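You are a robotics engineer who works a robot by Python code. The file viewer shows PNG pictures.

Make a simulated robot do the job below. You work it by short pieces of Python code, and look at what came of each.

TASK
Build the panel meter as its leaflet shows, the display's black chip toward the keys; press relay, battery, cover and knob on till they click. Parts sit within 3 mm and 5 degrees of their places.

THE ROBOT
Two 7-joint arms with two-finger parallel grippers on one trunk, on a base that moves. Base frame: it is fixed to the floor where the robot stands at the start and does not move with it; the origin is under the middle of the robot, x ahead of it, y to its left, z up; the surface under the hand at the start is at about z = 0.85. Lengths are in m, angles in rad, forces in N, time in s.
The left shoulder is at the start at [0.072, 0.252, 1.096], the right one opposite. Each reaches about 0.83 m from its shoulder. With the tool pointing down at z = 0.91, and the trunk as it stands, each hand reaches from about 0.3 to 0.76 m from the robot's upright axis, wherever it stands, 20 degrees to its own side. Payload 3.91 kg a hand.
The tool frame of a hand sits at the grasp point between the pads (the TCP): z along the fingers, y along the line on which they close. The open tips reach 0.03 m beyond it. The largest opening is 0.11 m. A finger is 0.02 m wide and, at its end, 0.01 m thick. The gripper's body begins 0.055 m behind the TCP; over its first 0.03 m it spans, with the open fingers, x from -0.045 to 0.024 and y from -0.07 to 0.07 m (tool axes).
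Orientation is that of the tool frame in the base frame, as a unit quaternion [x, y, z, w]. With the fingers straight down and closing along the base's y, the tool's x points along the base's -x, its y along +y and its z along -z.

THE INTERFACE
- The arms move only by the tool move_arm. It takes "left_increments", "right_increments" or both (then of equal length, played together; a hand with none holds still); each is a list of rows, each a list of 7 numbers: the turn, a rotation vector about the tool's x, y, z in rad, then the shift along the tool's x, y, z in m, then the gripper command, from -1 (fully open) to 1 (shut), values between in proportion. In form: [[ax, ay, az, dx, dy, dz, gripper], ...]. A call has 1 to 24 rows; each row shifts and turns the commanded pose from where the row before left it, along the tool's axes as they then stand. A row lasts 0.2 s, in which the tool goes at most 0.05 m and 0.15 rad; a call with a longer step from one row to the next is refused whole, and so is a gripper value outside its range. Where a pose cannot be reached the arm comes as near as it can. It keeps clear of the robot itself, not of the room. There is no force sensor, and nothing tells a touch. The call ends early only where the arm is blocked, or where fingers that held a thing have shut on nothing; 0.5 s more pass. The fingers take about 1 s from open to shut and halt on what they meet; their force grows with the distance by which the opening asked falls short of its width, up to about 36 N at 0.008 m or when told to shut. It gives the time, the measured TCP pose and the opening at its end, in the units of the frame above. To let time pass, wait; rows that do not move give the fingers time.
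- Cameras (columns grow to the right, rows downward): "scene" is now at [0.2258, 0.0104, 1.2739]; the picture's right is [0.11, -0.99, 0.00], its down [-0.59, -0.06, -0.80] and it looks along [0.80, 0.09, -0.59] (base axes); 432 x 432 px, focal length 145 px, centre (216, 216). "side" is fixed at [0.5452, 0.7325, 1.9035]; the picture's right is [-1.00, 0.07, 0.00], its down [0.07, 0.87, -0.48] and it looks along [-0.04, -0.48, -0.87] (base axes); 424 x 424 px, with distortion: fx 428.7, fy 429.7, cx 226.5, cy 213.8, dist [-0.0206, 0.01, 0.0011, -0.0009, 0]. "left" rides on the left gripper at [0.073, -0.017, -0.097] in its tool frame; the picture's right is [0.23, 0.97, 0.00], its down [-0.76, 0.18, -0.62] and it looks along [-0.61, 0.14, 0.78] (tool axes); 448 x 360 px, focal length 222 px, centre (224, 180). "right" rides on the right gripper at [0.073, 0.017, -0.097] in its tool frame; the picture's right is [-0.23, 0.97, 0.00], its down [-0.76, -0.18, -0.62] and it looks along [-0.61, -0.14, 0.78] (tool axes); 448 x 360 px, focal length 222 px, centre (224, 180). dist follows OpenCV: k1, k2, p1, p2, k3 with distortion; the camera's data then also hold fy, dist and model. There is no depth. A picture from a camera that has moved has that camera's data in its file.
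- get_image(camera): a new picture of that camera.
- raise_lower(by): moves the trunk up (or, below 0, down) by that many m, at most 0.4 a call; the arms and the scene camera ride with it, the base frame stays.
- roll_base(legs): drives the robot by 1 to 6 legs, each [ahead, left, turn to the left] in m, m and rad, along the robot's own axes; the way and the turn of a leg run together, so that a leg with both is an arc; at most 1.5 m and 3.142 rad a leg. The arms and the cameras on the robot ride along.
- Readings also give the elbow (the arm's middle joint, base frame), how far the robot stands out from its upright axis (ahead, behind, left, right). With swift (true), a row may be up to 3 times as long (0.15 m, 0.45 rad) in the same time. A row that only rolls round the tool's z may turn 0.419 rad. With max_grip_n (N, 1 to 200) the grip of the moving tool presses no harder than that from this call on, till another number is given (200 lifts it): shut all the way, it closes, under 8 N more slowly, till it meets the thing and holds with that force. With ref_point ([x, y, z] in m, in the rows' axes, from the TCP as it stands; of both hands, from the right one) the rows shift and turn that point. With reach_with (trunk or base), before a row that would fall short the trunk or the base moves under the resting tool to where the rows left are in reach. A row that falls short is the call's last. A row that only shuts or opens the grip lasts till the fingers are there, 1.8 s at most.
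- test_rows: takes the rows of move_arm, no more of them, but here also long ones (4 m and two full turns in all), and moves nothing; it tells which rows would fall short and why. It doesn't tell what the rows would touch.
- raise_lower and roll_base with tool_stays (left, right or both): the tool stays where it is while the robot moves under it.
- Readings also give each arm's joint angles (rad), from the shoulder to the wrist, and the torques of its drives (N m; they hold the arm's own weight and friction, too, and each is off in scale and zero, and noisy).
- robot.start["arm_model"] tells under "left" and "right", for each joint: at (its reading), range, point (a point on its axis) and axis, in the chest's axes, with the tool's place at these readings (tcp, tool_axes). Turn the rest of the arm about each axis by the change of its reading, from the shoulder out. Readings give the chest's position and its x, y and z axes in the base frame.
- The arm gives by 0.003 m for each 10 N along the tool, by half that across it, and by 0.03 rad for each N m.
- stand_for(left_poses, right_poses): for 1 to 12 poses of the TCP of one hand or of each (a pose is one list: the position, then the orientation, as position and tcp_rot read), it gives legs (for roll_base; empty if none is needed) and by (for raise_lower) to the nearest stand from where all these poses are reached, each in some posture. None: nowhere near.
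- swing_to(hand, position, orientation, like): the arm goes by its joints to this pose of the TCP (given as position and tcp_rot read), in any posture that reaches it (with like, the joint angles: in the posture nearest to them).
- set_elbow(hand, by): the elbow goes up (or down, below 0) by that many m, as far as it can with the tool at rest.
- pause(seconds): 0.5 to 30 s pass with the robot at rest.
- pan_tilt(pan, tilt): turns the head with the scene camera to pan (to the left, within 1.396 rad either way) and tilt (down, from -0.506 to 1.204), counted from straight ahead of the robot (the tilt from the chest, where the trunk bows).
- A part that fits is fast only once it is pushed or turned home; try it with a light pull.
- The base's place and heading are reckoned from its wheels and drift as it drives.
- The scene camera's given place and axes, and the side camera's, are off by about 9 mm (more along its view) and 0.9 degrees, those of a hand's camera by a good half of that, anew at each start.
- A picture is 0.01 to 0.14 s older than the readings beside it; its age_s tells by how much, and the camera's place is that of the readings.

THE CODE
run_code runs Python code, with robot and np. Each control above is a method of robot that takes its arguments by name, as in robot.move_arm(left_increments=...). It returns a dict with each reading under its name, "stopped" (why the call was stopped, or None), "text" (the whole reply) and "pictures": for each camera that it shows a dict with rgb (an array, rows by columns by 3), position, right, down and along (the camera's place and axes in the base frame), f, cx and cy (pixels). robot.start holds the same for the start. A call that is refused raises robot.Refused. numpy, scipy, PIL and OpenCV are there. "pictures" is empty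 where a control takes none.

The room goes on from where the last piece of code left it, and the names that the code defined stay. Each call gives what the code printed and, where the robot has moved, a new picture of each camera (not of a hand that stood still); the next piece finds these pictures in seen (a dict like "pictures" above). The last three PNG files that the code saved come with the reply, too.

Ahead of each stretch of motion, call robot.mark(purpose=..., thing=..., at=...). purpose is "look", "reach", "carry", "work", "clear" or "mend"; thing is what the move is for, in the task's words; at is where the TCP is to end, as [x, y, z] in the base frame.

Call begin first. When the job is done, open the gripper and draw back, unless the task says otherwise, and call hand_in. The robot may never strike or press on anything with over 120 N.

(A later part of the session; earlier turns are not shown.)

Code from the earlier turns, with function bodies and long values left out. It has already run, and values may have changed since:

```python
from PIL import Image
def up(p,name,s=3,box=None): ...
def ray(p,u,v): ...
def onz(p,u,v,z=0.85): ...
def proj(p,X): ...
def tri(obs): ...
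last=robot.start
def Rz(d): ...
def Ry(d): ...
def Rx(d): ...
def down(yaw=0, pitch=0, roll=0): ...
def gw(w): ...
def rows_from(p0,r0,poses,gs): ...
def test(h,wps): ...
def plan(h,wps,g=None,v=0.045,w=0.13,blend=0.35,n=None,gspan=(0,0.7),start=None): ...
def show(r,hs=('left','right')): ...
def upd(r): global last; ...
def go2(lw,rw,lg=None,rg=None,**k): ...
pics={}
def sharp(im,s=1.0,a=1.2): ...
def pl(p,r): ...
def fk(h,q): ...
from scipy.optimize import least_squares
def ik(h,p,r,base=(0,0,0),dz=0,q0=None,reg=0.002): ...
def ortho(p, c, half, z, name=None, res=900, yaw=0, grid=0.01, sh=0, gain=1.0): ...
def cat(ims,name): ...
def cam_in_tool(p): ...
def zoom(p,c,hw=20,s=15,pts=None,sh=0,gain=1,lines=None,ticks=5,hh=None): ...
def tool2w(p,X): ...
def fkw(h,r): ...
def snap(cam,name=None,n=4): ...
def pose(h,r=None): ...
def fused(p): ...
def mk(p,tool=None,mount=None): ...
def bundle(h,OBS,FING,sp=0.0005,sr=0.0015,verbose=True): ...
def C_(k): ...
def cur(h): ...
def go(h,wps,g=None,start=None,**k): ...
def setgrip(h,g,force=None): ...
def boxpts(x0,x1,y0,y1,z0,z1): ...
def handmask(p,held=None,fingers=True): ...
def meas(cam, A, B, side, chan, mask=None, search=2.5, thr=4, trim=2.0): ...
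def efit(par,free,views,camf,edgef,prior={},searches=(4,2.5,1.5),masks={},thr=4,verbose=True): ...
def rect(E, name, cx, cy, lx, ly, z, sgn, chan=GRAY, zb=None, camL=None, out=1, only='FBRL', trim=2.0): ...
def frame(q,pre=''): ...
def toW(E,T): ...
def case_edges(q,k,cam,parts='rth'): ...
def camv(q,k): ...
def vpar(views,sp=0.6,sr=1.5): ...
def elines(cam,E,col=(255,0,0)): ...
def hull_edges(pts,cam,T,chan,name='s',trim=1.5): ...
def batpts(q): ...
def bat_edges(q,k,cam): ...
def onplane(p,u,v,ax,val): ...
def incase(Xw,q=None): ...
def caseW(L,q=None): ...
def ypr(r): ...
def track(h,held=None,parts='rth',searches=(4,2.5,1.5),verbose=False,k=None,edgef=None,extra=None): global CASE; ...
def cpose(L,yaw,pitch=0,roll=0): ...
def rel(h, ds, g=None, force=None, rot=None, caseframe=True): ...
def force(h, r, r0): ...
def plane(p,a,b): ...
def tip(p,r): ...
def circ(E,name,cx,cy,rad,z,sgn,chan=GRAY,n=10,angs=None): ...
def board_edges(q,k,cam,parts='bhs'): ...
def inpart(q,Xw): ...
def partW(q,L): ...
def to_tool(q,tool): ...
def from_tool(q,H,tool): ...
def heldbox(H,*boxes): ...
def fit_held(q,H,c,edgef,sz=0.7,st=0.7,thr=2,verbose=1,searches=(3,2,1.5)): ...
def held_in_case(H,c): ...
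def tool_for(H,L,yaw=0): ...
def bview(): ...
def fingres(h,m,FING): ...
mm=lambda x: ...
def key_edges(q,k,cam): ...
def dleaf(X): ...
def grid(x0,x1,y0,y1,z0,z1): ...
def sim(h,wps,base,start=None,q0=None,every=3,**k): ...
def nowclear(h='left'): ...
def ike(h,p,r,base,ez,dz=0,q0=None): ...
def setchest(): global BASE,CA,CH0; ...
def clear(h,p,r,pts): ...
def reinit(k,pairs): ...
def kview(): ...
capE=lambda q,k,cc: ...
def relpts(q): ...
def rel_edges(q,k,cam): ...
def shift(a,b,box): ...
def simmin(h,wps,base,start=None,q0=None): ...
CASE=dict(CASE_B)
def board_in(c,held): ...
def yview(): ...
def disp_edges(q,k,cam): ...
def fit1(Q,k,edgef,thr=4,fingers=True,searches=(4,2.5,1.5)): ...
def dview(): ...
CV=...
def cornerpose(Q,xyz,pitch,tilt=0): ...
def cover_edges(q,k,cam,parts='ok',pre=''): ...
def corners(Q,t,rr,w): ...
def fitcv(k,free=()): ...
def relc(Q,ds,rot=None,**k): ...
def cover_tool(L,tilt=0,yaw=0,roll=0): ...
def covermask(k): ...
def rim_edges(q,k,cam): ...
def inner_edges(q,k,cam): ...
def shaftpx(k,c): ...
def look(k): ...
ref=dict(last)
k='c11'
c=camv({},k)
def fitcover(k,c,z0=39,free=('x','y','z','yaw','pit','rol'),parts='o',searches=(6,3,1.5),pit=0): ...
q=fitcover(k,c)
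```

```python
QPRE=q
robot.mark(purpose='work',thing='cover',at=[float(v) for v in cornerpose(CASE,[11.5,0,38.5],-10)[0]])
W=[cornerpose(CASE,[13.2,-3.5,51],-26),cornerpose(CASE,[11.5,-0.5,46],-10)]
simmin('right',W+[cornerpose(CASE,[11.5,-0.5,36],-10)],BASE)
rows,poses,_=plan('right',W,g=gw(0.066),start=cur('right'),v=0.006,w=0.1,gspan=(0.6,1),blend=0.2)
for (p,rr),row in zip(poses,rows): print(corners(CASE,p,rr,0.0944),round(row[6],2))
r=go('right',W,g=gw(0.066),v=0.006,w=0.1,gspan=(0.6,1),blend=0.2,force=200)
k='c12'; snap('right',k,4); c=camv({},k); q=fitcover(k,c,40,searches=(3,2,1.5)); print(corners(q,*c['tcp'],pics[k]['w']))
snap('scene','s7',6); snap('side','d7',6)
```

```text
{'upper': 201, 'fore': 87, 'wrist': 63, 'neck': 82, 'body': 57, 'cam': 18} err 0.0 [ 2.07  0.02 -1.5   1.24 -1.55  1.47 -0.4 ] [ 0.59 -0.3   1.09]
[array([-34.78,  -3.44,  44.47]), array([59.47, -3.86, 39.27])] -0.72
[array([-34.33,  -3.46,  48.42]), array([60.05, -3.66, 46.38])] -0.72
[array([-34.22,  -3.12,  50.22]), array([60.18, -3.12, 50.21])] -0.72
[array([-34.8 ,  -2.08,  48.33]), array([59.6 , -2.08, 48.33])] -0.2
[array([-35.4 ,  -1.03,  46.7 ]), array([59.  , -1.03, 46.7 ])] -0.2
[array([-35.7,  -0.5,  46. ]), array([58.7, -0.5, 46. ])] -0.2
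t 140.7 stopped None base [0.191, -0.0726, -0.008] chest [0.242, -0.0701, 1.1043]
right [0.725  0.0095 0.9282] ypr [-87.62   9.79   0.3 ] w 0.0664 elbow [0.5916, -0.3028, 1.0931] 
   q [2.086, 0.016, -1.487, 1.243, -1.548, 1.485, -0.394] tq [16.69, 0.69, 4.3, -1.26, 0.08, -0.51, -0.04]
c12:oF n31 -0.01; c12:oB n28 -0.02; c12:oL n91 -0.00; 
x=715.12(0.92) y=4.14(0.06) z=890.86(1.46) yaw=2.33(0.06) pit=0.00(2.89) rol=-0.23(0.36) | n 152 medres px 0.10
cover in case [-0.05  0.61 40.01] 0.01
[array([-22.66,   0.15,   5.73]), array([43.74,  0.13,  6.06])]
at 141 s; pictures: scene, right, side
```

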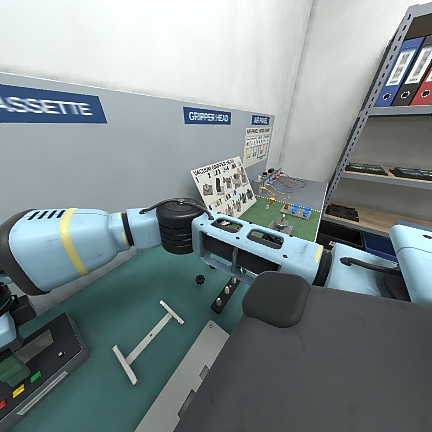

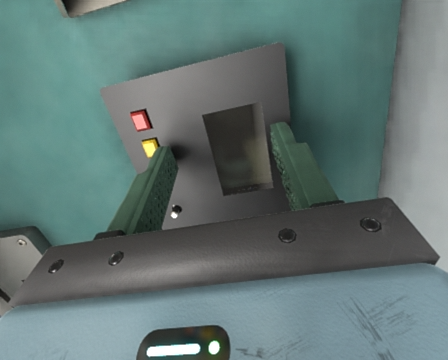

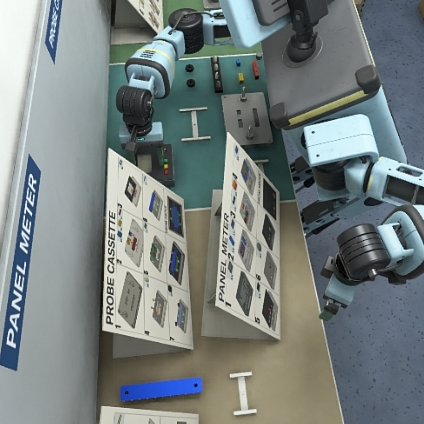

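```python
ref=dict(last)
r=rel('right',[[1.8,0,-3.5],[0,0,-4],[0,0,-4],[0,0,-4],[0,0,-4]])
print('force',force('right',last,ref))
k='c13'; snap('right',k,4); c=camv({},k); q=fitcover(k,c,39,free=('x','y','z','yaw'),searches=(4,2,1.5)); print(corners(q,*c['tcp'],pics[k]['w'])); print(corners(CASE,*c['tcp'],pics[k]['w']))
snap('scene','s8',6); snap('side','d8',6)
cat([zoom(pics[k_],(50,370),50,9,hh=58,gain=1.5) for k_ in('s7','s8')],'a.png')
cat([zoom(pics[k_],(160,168),22,18,gain=1.5) for k_ in('d7','d8')],'b.png')
cat([zoom(pics[k_],(155,160),45,7,hh=70,gain=1.2) for k_ in('c12','c13')],'c.png')
```

```text
t 141.9 stopped None base [0.191, -0.0726, -0.008] chest [0.2409, -0.0704, 1.1057]
right [0.7271 0.0091 0.9212] ypr [-87.66  10.23   0.2 ] w 0.0664 elbow [0.5918, -0.2998, 1.0873] 
   q [2.07, 0.014, -1.492, 1.23, -1.553, 1.471, -0.407] tq [6.14, 0.15, -0.98, -2.65, -0.36, -0.16, -0.18]
force [-1.4292 -1.8043 19.5428]
c13:oF n33 -0.00; c13:oB n27 0.00; c13:oL n94 0.00; 
x=714.68(0.05) y=3.62(0.02) z=889.93(0.09) yaw=2.41(0.04) | n 154 medres px 0.10
cover in case [-0.52  0.11 39.08] 0.08
[array([-20.67,   0.35,  -0.31]), array([45.73,  0.27, -0.11])]
[array([-21.19,   0.42,  38.77]), array([45.21,  0.44, 38.97])]
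at 142 s; pictures: scene, right, side, a.png, b.png, c.png
```

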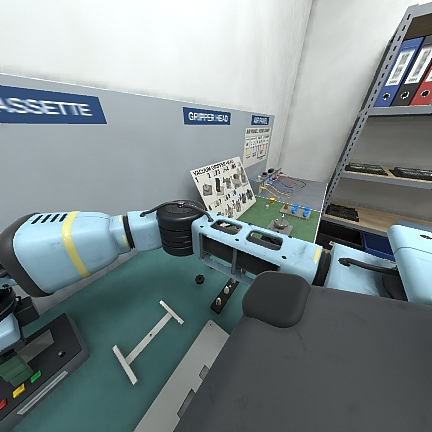

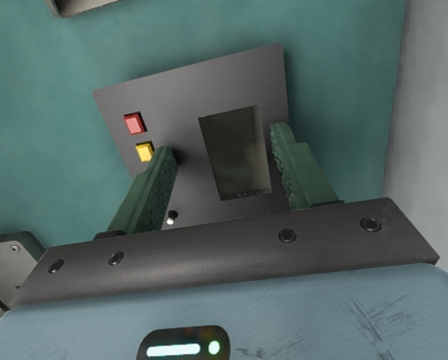

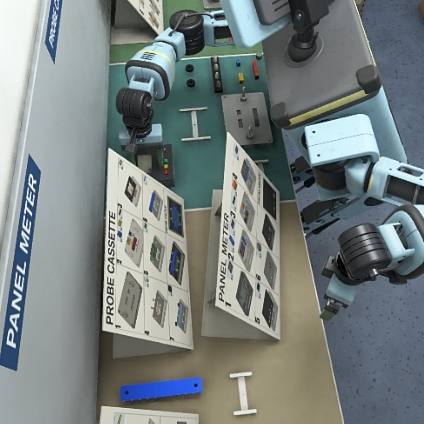

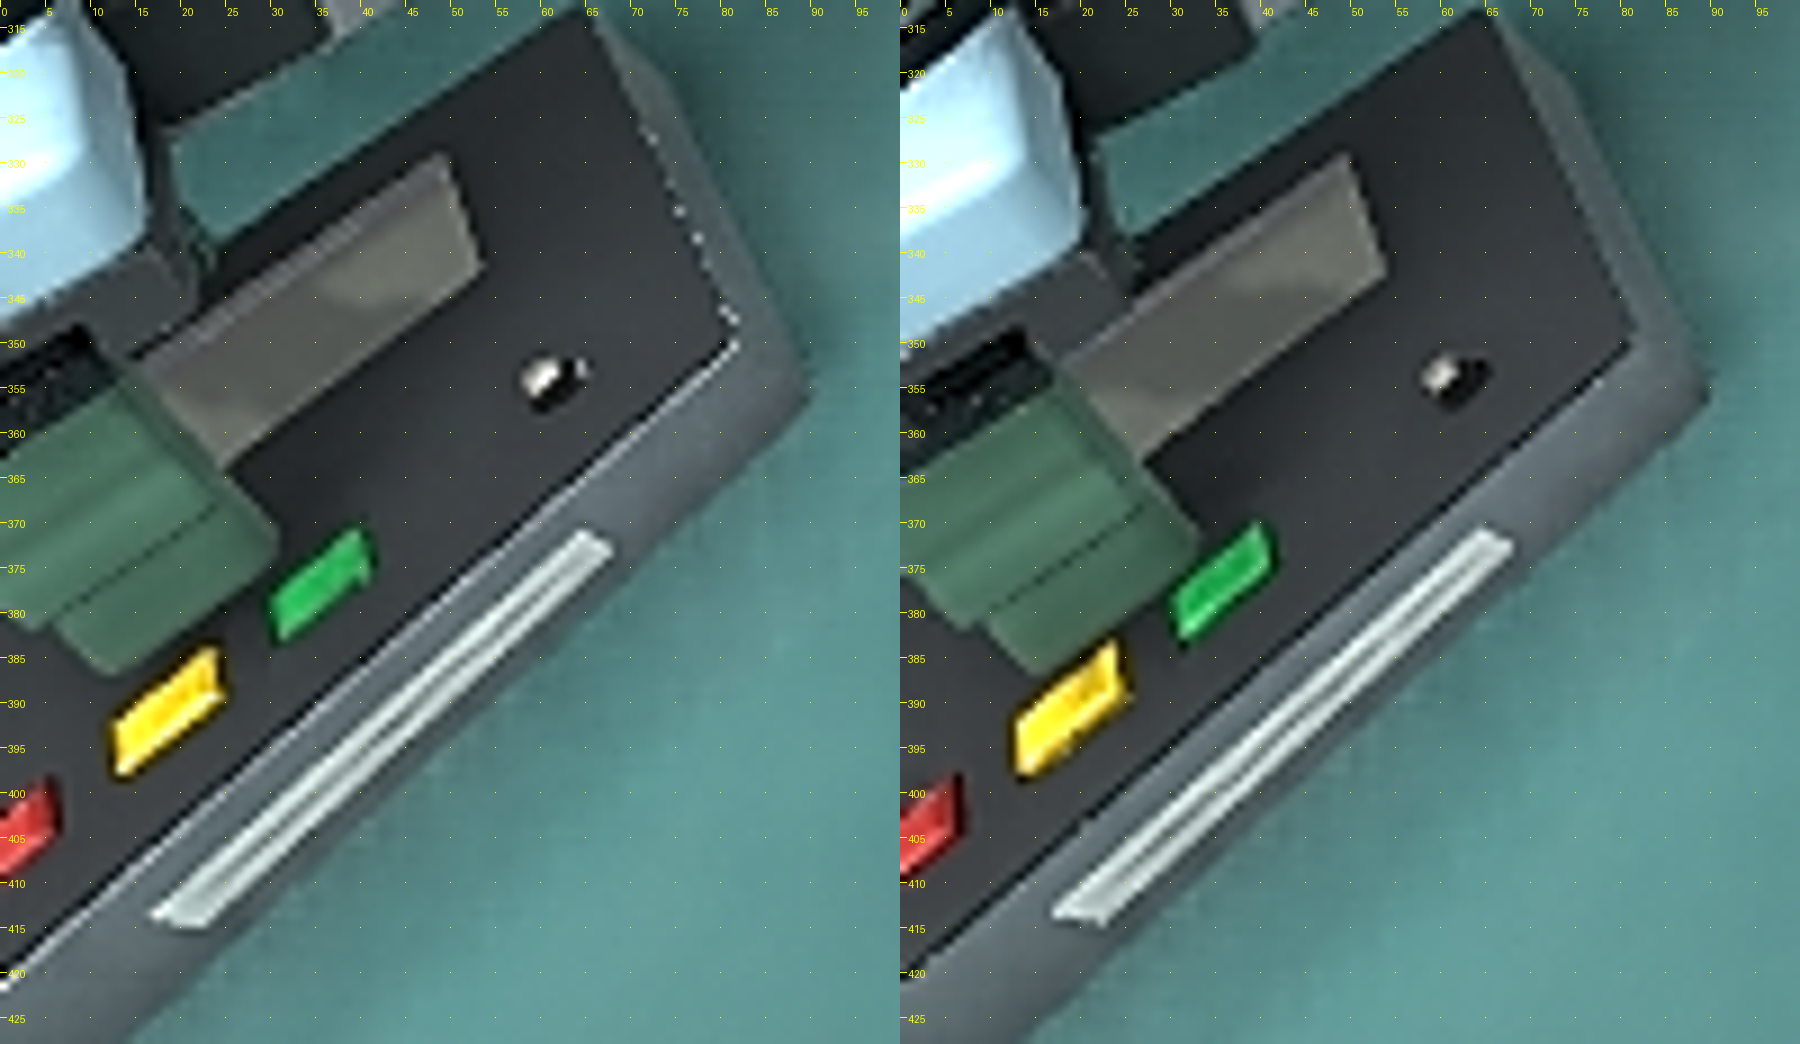

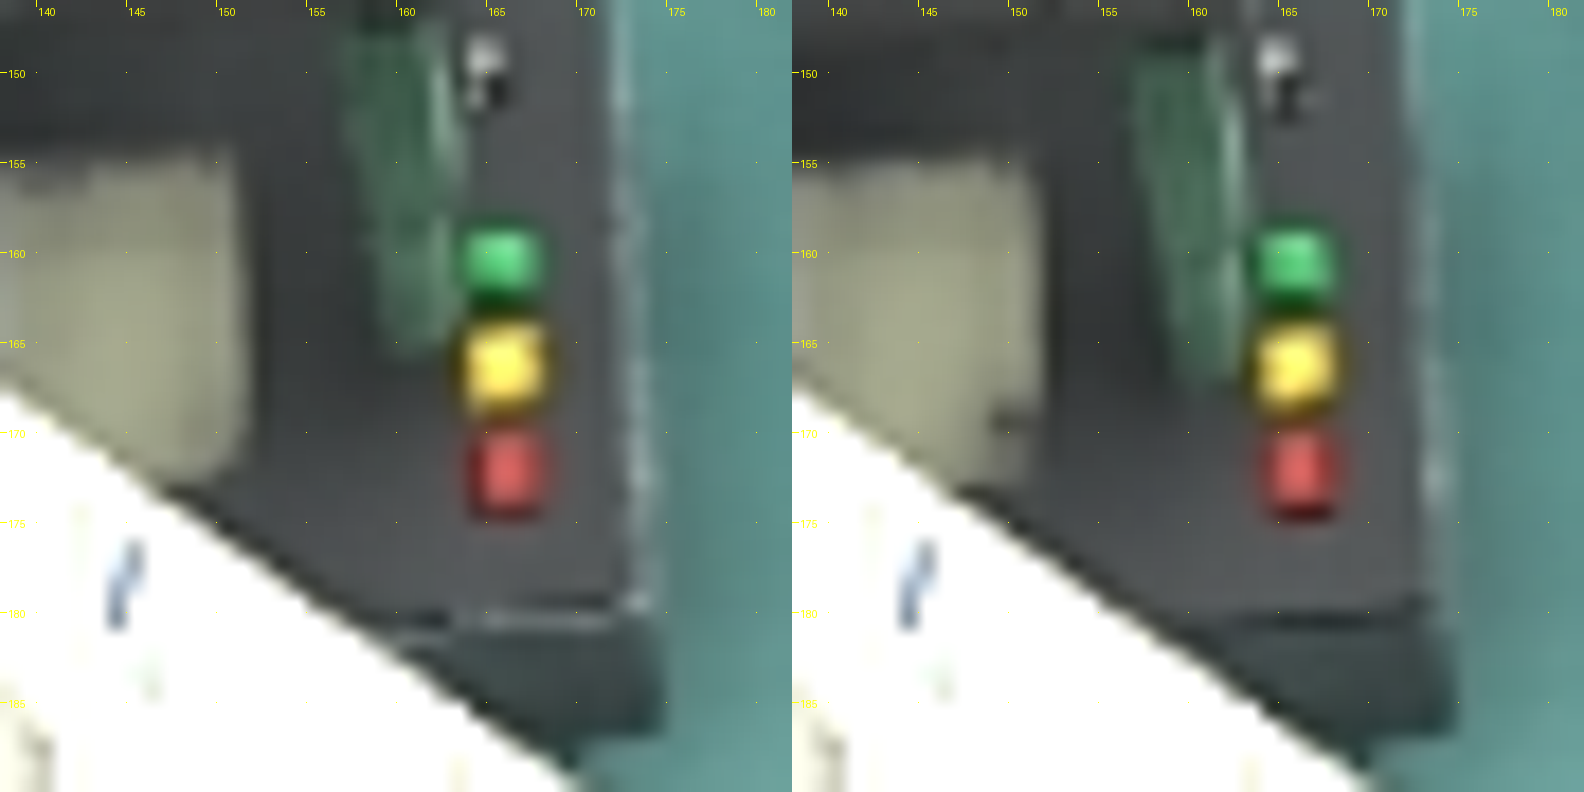

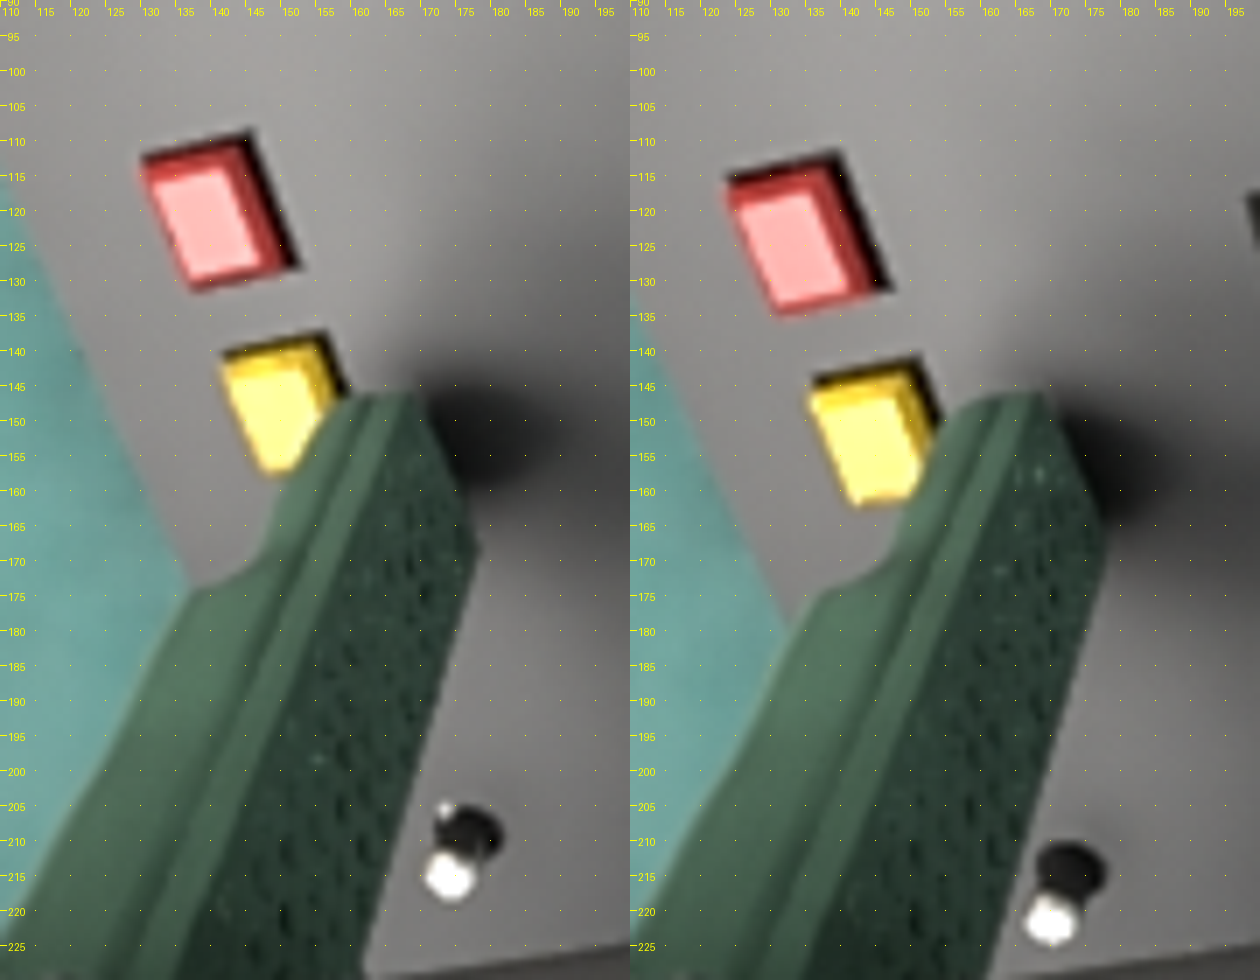

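```python
r=rel('right',[[0,0,-4],[0,0,-4]])
print('force',force('right',last,ref))
k='c14'; snap('right',k,4); c=camv({},k); print(corners(CASE,*c['tcp'],pics[k]['w']))
robot.mark(purpose='clear',thing='cover',at=[float(v) for v in cornerpose(CASE,[12,-5,62],-10)[0]])
r=rel('right',[[0,0,10],[0,0,12],[0,-2,12],[0,-3,10]])
k='c15'; snap('right',k,4); c=camv({},k); q=fitcover(k,c,39,free=('x','y','z','yaw'),searches=(4,2,1.5)); print(corners(q,*c['tcp'],pics[k]['w']))
snap('scene','s9',6); snap('side','d9',6)
cat([zoom(pics[k_],(50,370),50,9,hh=58,gain=1.5) for k_ in('s7','s9')],'a.png')
cat([zoom(pics[k_],(160,168),22,18,gain=1.5) for k_ in('d7','d9')],'b.png')
```

```text
t 142.7 stopped None base [0.191, -0.0726, -0.008] chest [0.2412, -0.0718, 1.1046]
right [0.7276 0.0084 0.9204] ypr [-87.67  10.37   0.19] w 0.0664 elbow [0.5932, -0.2998, 1.0897] 
   q [2.068, 0.014, -1.491, 1.227, -1.553, 1.47, -0.41] tq [-0.63, 1.2, -5.19, -2.76, -0.82, 0.07, -0.24]
force [-2.7321 -2.4583 33.1229]
[array([-20.7 ,   0.09,  38.43]), array([45.7 ,  0.05, 38.61])]
t 144.0 stopped None base [0.191, -0.0726, -0.008] chest [0.2441, -0.0716, 1.1048]
right [0.7282 0.0038 0.9463] ypr [-87.57   9.93   0.37] w 0.0664 elbow [0.5898, -0.3049, 1.1018] 
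   q [2.11, 0.026, -1.468, 1.244, -1.531, 1.511, -0.4] tq [16.61, 0.25, 4.47, -2.26, 0.2, -0.49, -0.09]
c15:oF n35 -0.10; c15:oB n32 -0.11; c15:oR n56 0.10; c15:oL n81 -0.00; 
x=715.02(0.05) y=3.66(0.03) z=889.91(0.07) yaw=2.35(0.04) | n 204 medres px 0.10
cover in case [-0.18  0.13 39.06] 0.03
[array([-20.21,  -5.01,  24.62]), array([46.19, -5.08, 25.02])]
at 144 s; pictures: scene, right, side, a.png, b.png
```

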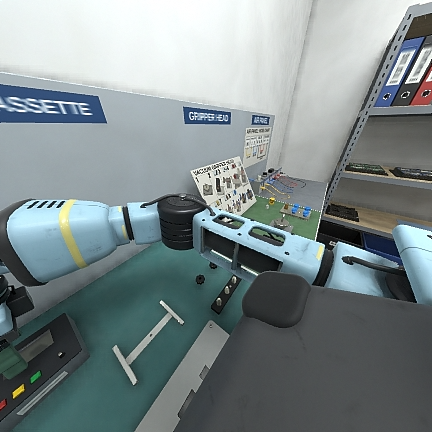

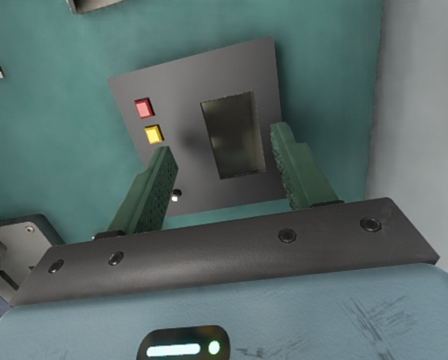

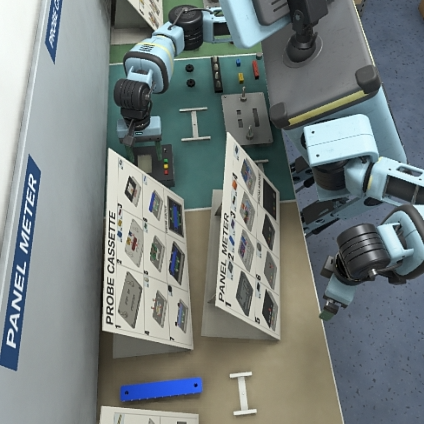

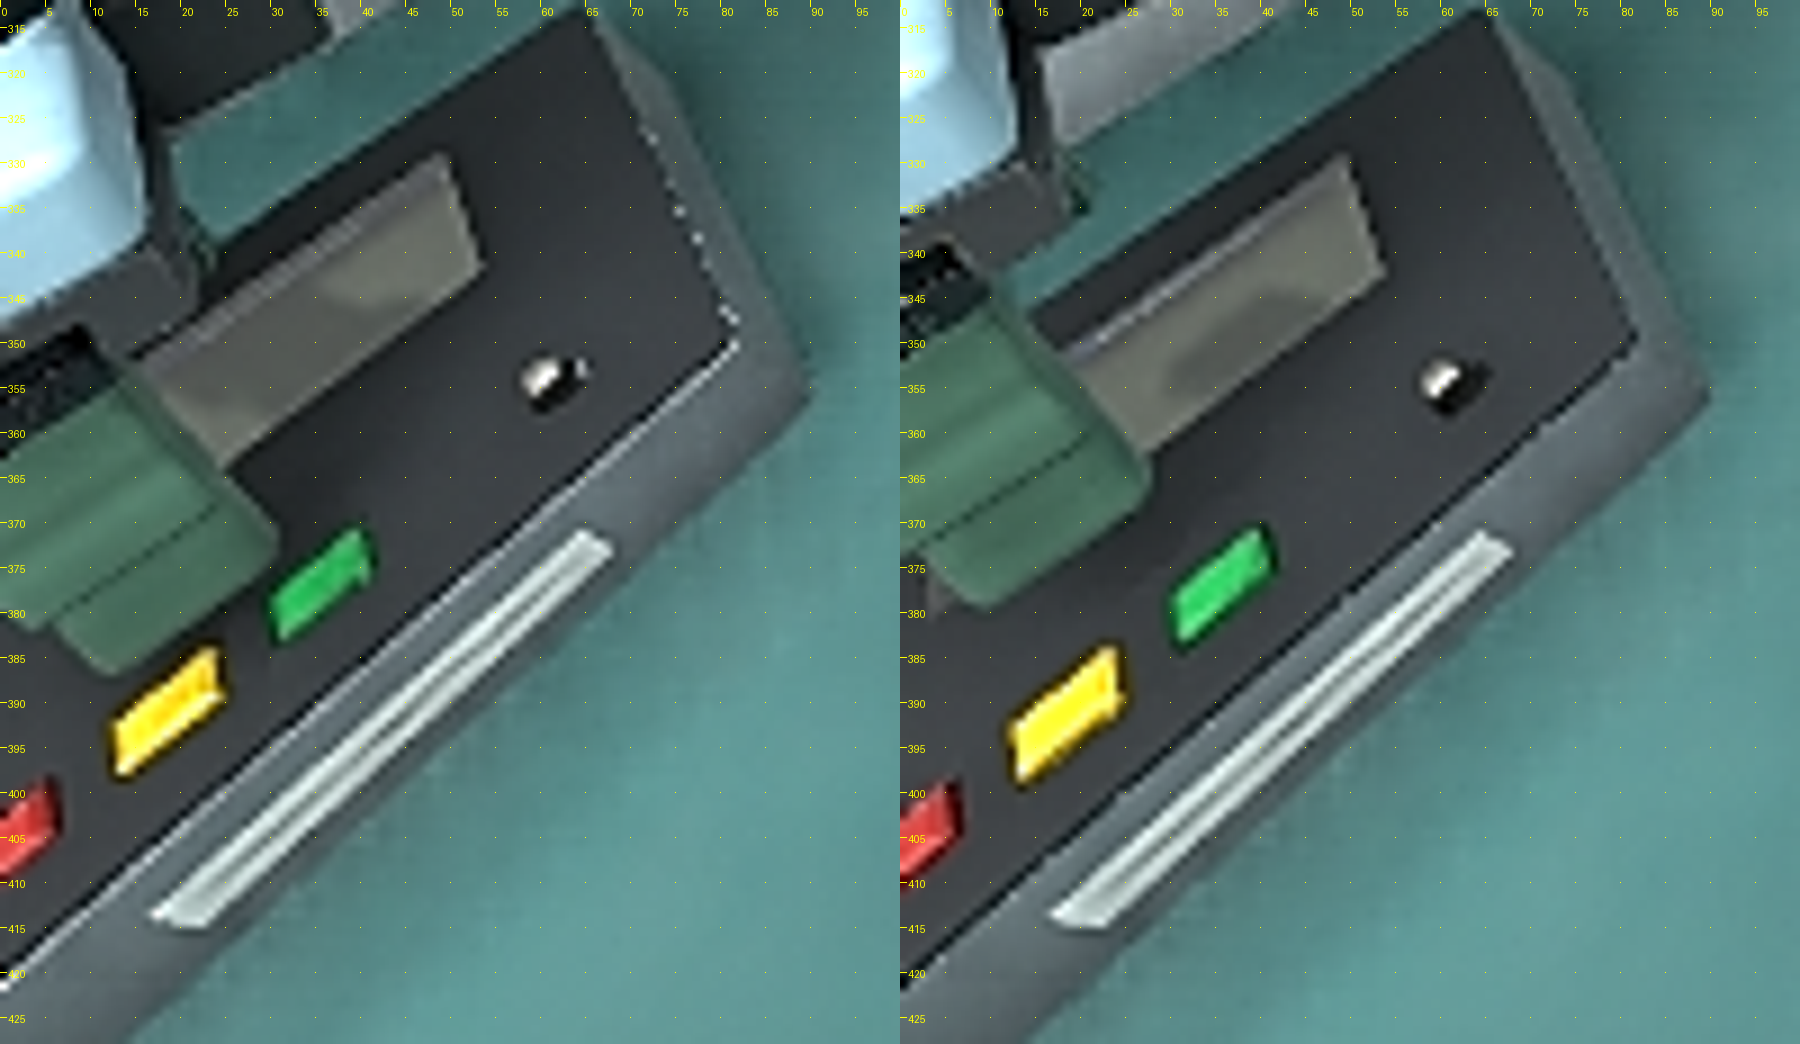

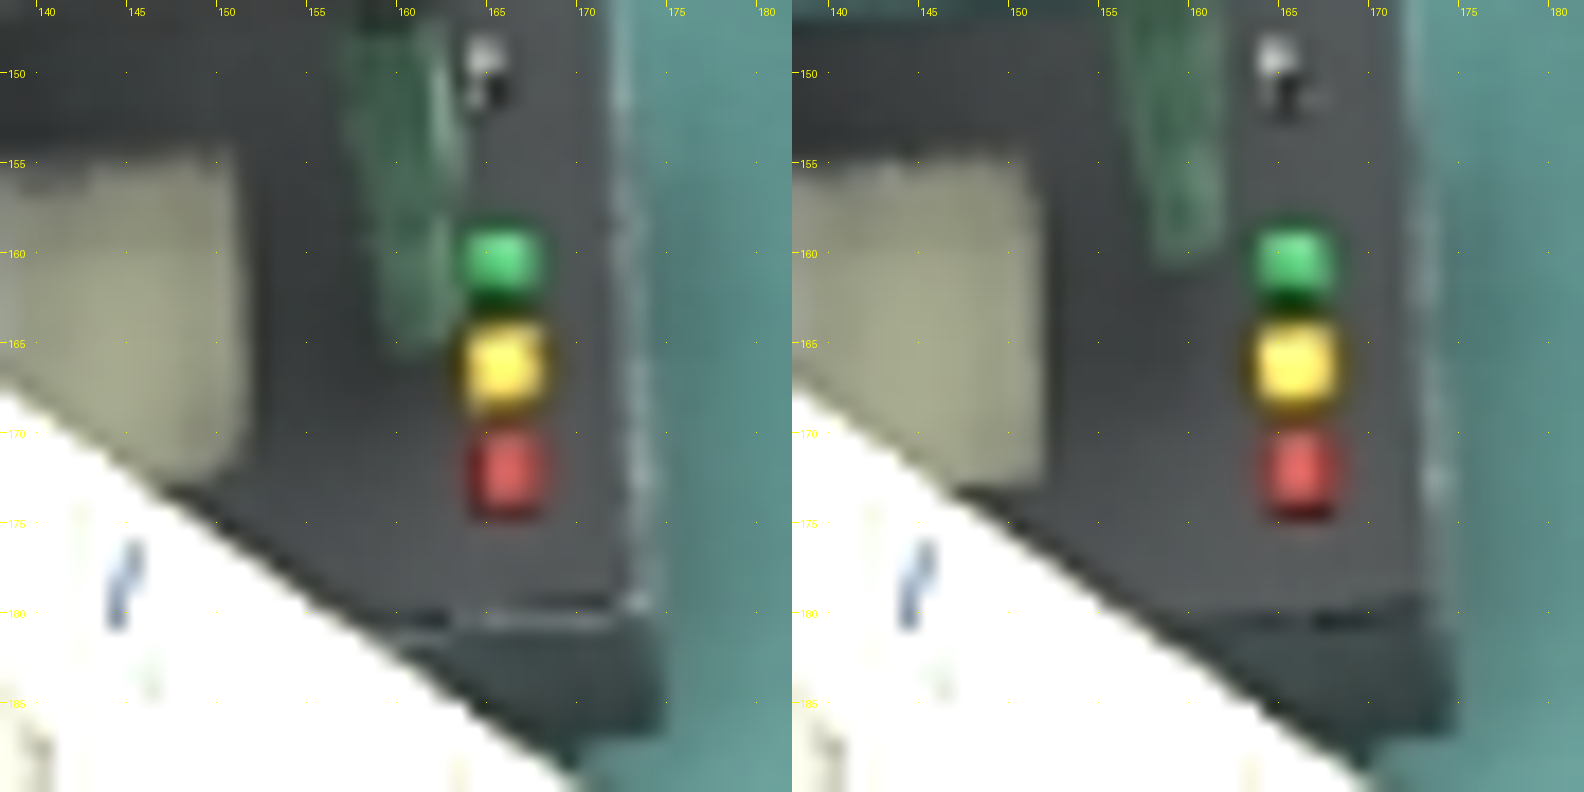

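```python
QCOV=q
cat([zoom(pics['e0'],(36,112),22,18,gain=1.0),zoom(pics['d9'],(258,58),22,18)],'a.png')
for k in ('leaf1','s1','0scene'): print(k,pics[k]['rgb'].shape,pics[k].get('cam'))
cat([Image.fromarray(np.uint8(pics[k]['rgb'])).resize((pics[k]['rgb'].shape[1]*2,pics[k]['rgb'].shape[0]*2),Image.BICUBIC) for k in ('leaf1','0scene')],'b.png')
print(last['text'])
```

```text
leaf1 (360, 448, 3) left
s1 (432, 432, 3) scene
0scene (432, 432, 3) None
t: 144.0
left_position: [0.305, 0.4699, 1.0729]
left_tcp_rot: [0.26, 0.966, -0.003, -0.001]
left_gripper_width: 0.1097
left_joint angles: [1.792, 2.559, -0.939, 2.225, 2.061, -1.766, -0.724]
left_joint torques: [-5.88, 5.9, 6.91, -3.3, -0.19, -0.07, -0.12]
left_elbow: [0.0172, 0.3888, 1.1933]
right_position: [0.7273, 0.0045, 0.9467]
right_tcp_rot: [0.689, 0.719, 0.062, -0.061]
right_gripper_width: 0.0664
right_joint angles: [2.11, 0.026, -1.468, 1.244, -1.531, 1.511, -0.4]
right_joint torques: [16.61, 0.25, 4.47, -2.26, 0.2, -0.49, -0.09]
right_elbow: [0.5898, -0.3049, 1.1018]
right joints allow a turn about the tool's z of: [3.316, -2.443]
trunk travel left (down, up): [-0.359, 0.156]
robot x, y, heading: [0.191, -0.0726, -0.008]
stands out: [0.596, 0.304, 0.607, 0.31]
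chest position: [0.2441, -0.0716, 1.1048]
chest axes: [[0.8649, -0.0063, -0.5018], [0.0074, 1.0, 0.0], [0.5018, -0.0037, 0.865]]
head pan, tilt: [-0.899, 0.552]
at 144 s; pictures: a.png, b.png
```

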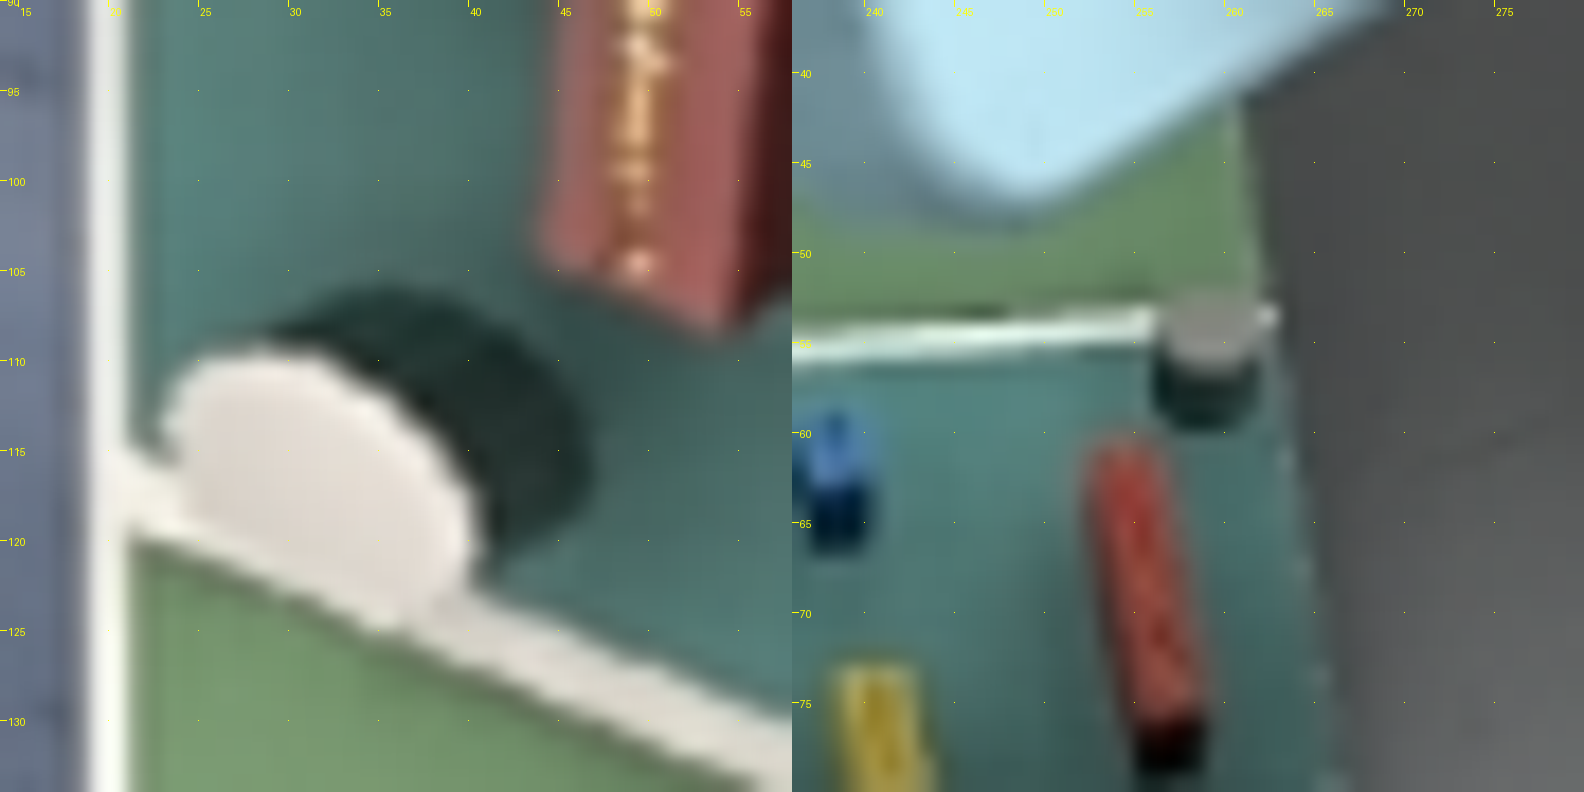

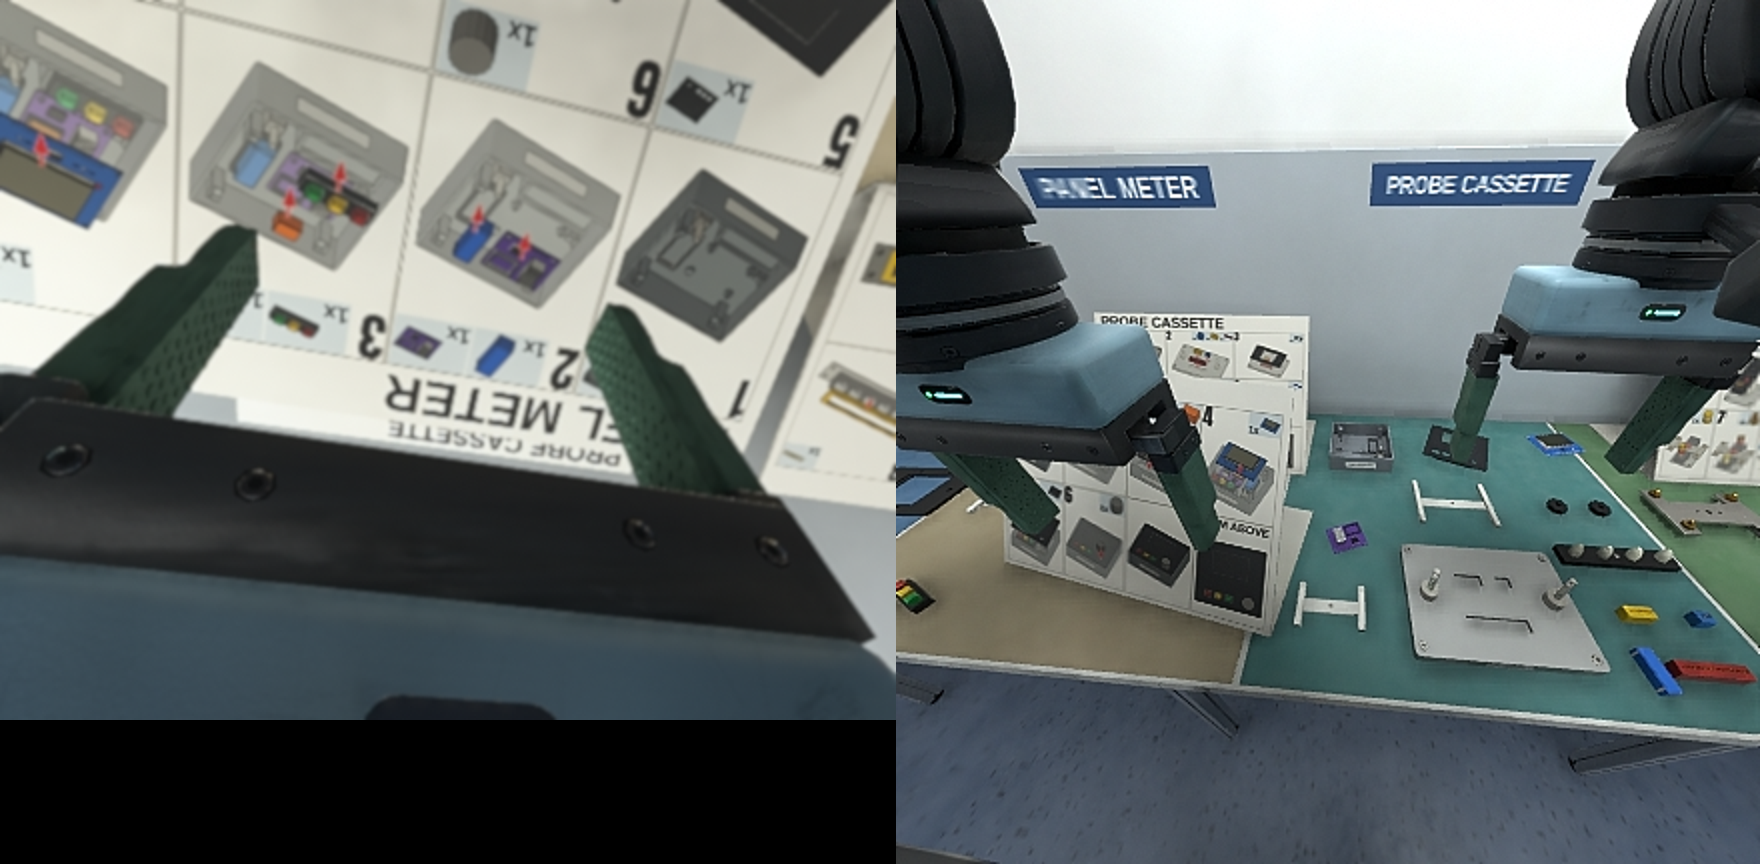

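```python
A=C_('e0')
def ring(cx,cy,z,rad,n=40):
    a=np.linspace(0,2*np.pi,n); return np.c_[cx+rad*np.cos(a),cy+rad*np.sin(a),z+0*a]
top=np.array([(23,113),(25,110.3),(29,109.3),(33,110.6),(37,113.6),(39.8,117.5),(40.5,121),(27,120.5)]); bot=np.array([(32,106.8),(36,106),(40,107),(44,110),(46.5,113.5),(47,117),(45,119.7)])
def f(x):
    return np.r_[[np.linalg.norm(onz(A,u,v,0.8509+x[3])[:2]-x[:2])-x[2] for u,v in top],[np.linalg.norm(onz(A,u,v,0.8509)[:2]-x[:2])-x[2] for u,v in bot]]*1000
s=least_squares(f,[0.349,-0.447,0.01,0.014]); print(s.x*1000,s.fun.round(1)); KN=s.x.copy()
print('red bar',[ (onz(A,u,v,z)*1000).round(0) for u,v,z in((43.5,104.7,0.863),(54,109,0.863),(62,104.5,0.851))], 'blue',(onz(A,90,125,0.86)*1000).round(0))
B1=(0.085,0.0,0)
for yaw in(-75,-90,-105):
    W1=[(np.array([0.68,-0.12,1.0]),down(-88,-5)),(np.array([0.53,-0.50,1.0]),down(yaw))]
    q1=sim('right',W1,BASE,every=100)
    st=(W1[1][0]+[B1[0]-BASE[0],B1[1]-BASE[1],0],down(yaw))
    W2=[tip([KN[0],KN[1],0.885],down(yaw)),tip([KN[0],KN[1],0.854],down(yaw))]
    q2=sim('right',W2,B1,start=st,q0=q1,every=100)
    W3=[tip([KN[0]+0.01,KN[1],0.93],down(yaw)),tip(caseW([-60,-90,90]),down(-65)),tip(caseW([-39,-38,43]),down(-60))]
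    q3=sim('right',W3,B1,start=W2[1],q0=q2,every=100); print()
```

```text
[ 353.9617 -453.4627   11.0898   14.8747] [ 0.2 -0.2  0.4  0.4  0.  -0.2 -0.2  0.2 -0.4 -0.4  0.1  0.   0.1 -0.1  0. ]
red bar [array([ 365., -427.,  863.]), array([ 378., -426.,  863.]), array([ 381., -421.,  851.])] blue [ 425. -426.  860.]
0 [ 0.721 -0.014  0.954] 0.0 [ 2.12  0.08 -1.46  1.33 -1.52  1.53 -0.37] el [ 0.59 -0.32  1.11] {'upper': 211, 'fore': 99, 'wrist': 82, 'neck': 101, 'body': 71, 'cam': 42}
13 [ 0.53 -0.5   1.  ] 0.0 [ 2.18  1.59 -1.32  2.23 -1.36  1.83 -1.18] el [ 0.28 -0.66  1.1 ] {'upper': 387, 'fore': 279, 'wrist': 253, 'neck': 234, 'body': 182, 'cam': 278}
min {'upper': 198, 'fore': 99, 'wrist': 82, 'neck': 101, 'body': 71, 'cam': 42}
0 [ 0.413 -0.432  0.986] 0.0 [ 2.16  1.64 -1.34  2.26 -1.38  1.8  -1.2 ] el [ 0.16 -0.58  1.1 ] {'upper': 379, 'fore': 383, 'wrist': 362, 'neck': 344, 'body': 295, 'cam': 395}
4 [ 0.354 -0.453  0.884] 0.0 [ 2.03  1.9  -1.6   2.41 -1.62  1.49 -1.33] el [ 0.07 -0.57  1.1 ] {'upper': 379, 'fore': 398, 'wrist': 356, 'neck': 339, 'body': 292, 'cam': 387}
min {'upper': 379, 'fore': 383, 'wrist': 356, 'neck': 339, 'body': 292, 'cam': 387}
0 [ 0.357 -0.453  0.906] 0.0 [ 2.06  1.9  -1.54  2.4  -1.57  1.56 -1.33] el [ 0.07 -0.57  1.1 ] {'upper': 379, 'fore': 404, 'wrist': 364, 'neck': 346, 'body': 296, 'cam': 393}
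14 [ 0.678 -0.036  0.924] 0.0 [ 2.1   0.16 -1.52  1.17 -1.59  1.62 -1.1 ] el [ 0.49 -0.28  1.1 ] {'upper': 288, 'fore': 155, 'wrist': 113, 'neck': 115, 'body': 91, 'cam': 73}
min {'upper': 288, 'fore': 155, 'wrist': 113, 'neck': 115, 'body': 91, 'cam': 73}

0 [ 0.721 -0.014  0.954] 0.0 [ 2.12  0.08 -1.46  1.33 -1.52  1.53 -0.37] el [ 0.59 -0.32  1.11] {'upper': 211, 'fore': 99, 'wrist': 82, 'neck': 101, 'body': 71, 'cam': 42}
13 [ 0.53 -0.5   1.  ] 0.0 [ 2.19  1.59 -1.33  2.23 -1.36  1.83 -0.92] el [ 0.28 -0.66  1.1 ] {'upper': 387, 'fore': 278, 'wrist': 253, 'neck': 234, 'body': 180, 'cam': 261}
min {'upper': 198, 'fore': 99, 'wrist': 82, 'neck': 101, 'body': 71, 'cam': 42}
0 [ 0.413 -0.432  0.986] 0.0 [ 2.17  1.64 -1.35  2.26 -1.38  1.8  -0.94] el [ 0.16 -0.58  1.1 ] {'upper': 379, 'fore': 383, 'wrist': 362, 'neck': 344, 'body': 291, 'cam': 378}
4 [ 0.354 -0.453  0.884] 0.0 [ 2.04  1.9  -1.61  2.41 -1.63  1.5  -1.07] el [ 0.07 -0.57  1.1 ] {'upper': 379, 'fore': 398, 'wrist': 356, 'neck': 339, 'body': 290, 'cam': 369}
min {'upper': 379, 'fore': 383, 'wrist': 356, 'neck': 339, 'body': 290, 'cam': 369}
0 [ 0.357 -0.453  0.906] 0.0 [ 2.07  1.9  -1.55  2.4  -1.57  1.56 -1.07] el [ 0.07 -0.57  1.1 ] {'upper': 379, 'fore': 404, 'wrist': 364, 'neck': 346, 'body': 294, 'cam': 375}
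14 [ 0.678 -0.036  0.924] 0.0 [ 2.11  0.16 -1.52  1.17 -1.58  1.62 -1.1 ] el [ 0.49 -0.28  1.1 ] {'upper': 288, 'fore': 155, 'wrist': 113, 'neck': 115, 'body': 91, 'cam': 73}
min {'upper': 288, 'fore': 155, 'wrist': 113, 'neck': 115, 'body': 91, 'cam': 73}

0 [ 0.721 -0.014  0.954] 0.0 [ 2.12  0.08 -1.46  1.33 -1.52  1.53 -0.37] el [ 0.59 -0.32  1.11] {'upper': 211, 'fore': 99, 'wrist': 82, 'neck': 101, 'body': 71, 'cam': 42}
13 [ 0.53 -0.5   1.  ] 0.0 [ 2.2   1.59 -1.34  2.23 -1.36  1.83 -0.65] el [ 0.28 -0.66  1.1 ] {'upper': 387, 'fore': 278, 'wrist': 253, 'neck': 234, 'body': 183, 'cam': 243}
min {'upper': 199, 'fore': 99, 'wrist': 82, 'neck': 101, 'body': 71, 'cam': 42}
0 [ 0.413 -0.432  0.986] 0.0 [ 2.19  1.64 -1.37  2.26 -1.39  1.8  -0.68] el [ 0.16 -0.58  1.1 ] {'upper': 379, 'fore': 383, 'wrist': 362, 'neck': 344, 'body': 292, 'cam': 359}
4 [ 0.354 -0.453  0.884] 0.0 [ 2.05  1.9  -1.62  2.41 -1.63  1.5  -0.81] el [ 0.07 -0.57  1.1 ] {'upper': 379, 'fore': 398, 'wrist': 356, 'neck': 339, 'body': 293, 'cam': 350}
min {'upper': 379, 'fore': 383, 'wrist': 356, 'neck': 339, 'body': 292, 'cam': 350}
0 [ 0.357 -0.453  0.906] 0.0 [ 2.08  1.9  -1.56  2.4  -1.57  1.57 -0.81] el [ 0.07 -0.57  1.1 ] {'upper': 379, 'fore': 404, 'wrist': 364, 'neck': 346, 'body': 297, 'cam': 356}
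14 [ 0.678 -0.036  0.924] 0.0 [ 2.11  0.16 -1.53  1.17 -1.58  1.62 -1.1 ] el [ 0.49 -0.28  1.1 ] {'upper': 288, 'fore': 155, 'wrist': 113, 'neck': 115, 'body': 91, 'cam': 73}
min {'upper': 288, 'fore': 155, 'wrist': 113, 'neck': 115, 'body': 91, 'cam': 73}
at 144 s; pictures: none, as the robot has not moved
```

```python
robot.mark(purpose='reach',thing='knob',at=[float(KN[0]),float(KN[1]),0.885])
W1=[(np.array([0.68,-0.12,0.995]),down(-88,-5)),(np.array([0.475,-0.54,0.975]),down(-90))]
r=go('right',W1,g=gw(0.040))
if r and not r['stopped']:
    r=upd(robot.roll_base(legs=[[-0.106,0.09,0.0]])); show(r,('right',)); setchest(); print(BASE)
    snap('right','n1',4); Image.fromarray(np.uint8(pics['n1']['rgb'])).resize((1344,1080),Image.BICUBIC).save('a.png')
```

```text
t 147.4 stopped None base [0.191, -0.0726, -0.008] chest [0.2442, -0.0715, 1.1043]
right [ 0.4761 -0.541   0.9743] ypr [-90.03   0.42  -0.05] w 0.0404 elbow [0.1957, -0.6505, 1.0964] 
   q [2.143, 1.845, -1.356, 2.302, -1.398, 1.768, -1.103] tq [0.29, -0.62, 3.72, -2.98, 0.13, -0.34, -0.05]
t 149.2 stopped None base [0.0783, 0.0227, -0.005] chest [0.1333, 0.0227, 1.1044]
right [ 0.3655 -0.4473  0.9742] ypr [-90.06   0.31  -0.11] w 0.0404 elbow [0.0879, -0.5588, 1.0987] 
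   q [2.142, 1.845, -1.354, 2.304, -1.398, 1.77, -1.101] tq [1.11, -0.12, 3.6, -3.14, 0.09, -0.39, -0.09]
(0.0783, 0.0227, 0)
at 149 s; pictures: scene, right, left, side, a.png
```

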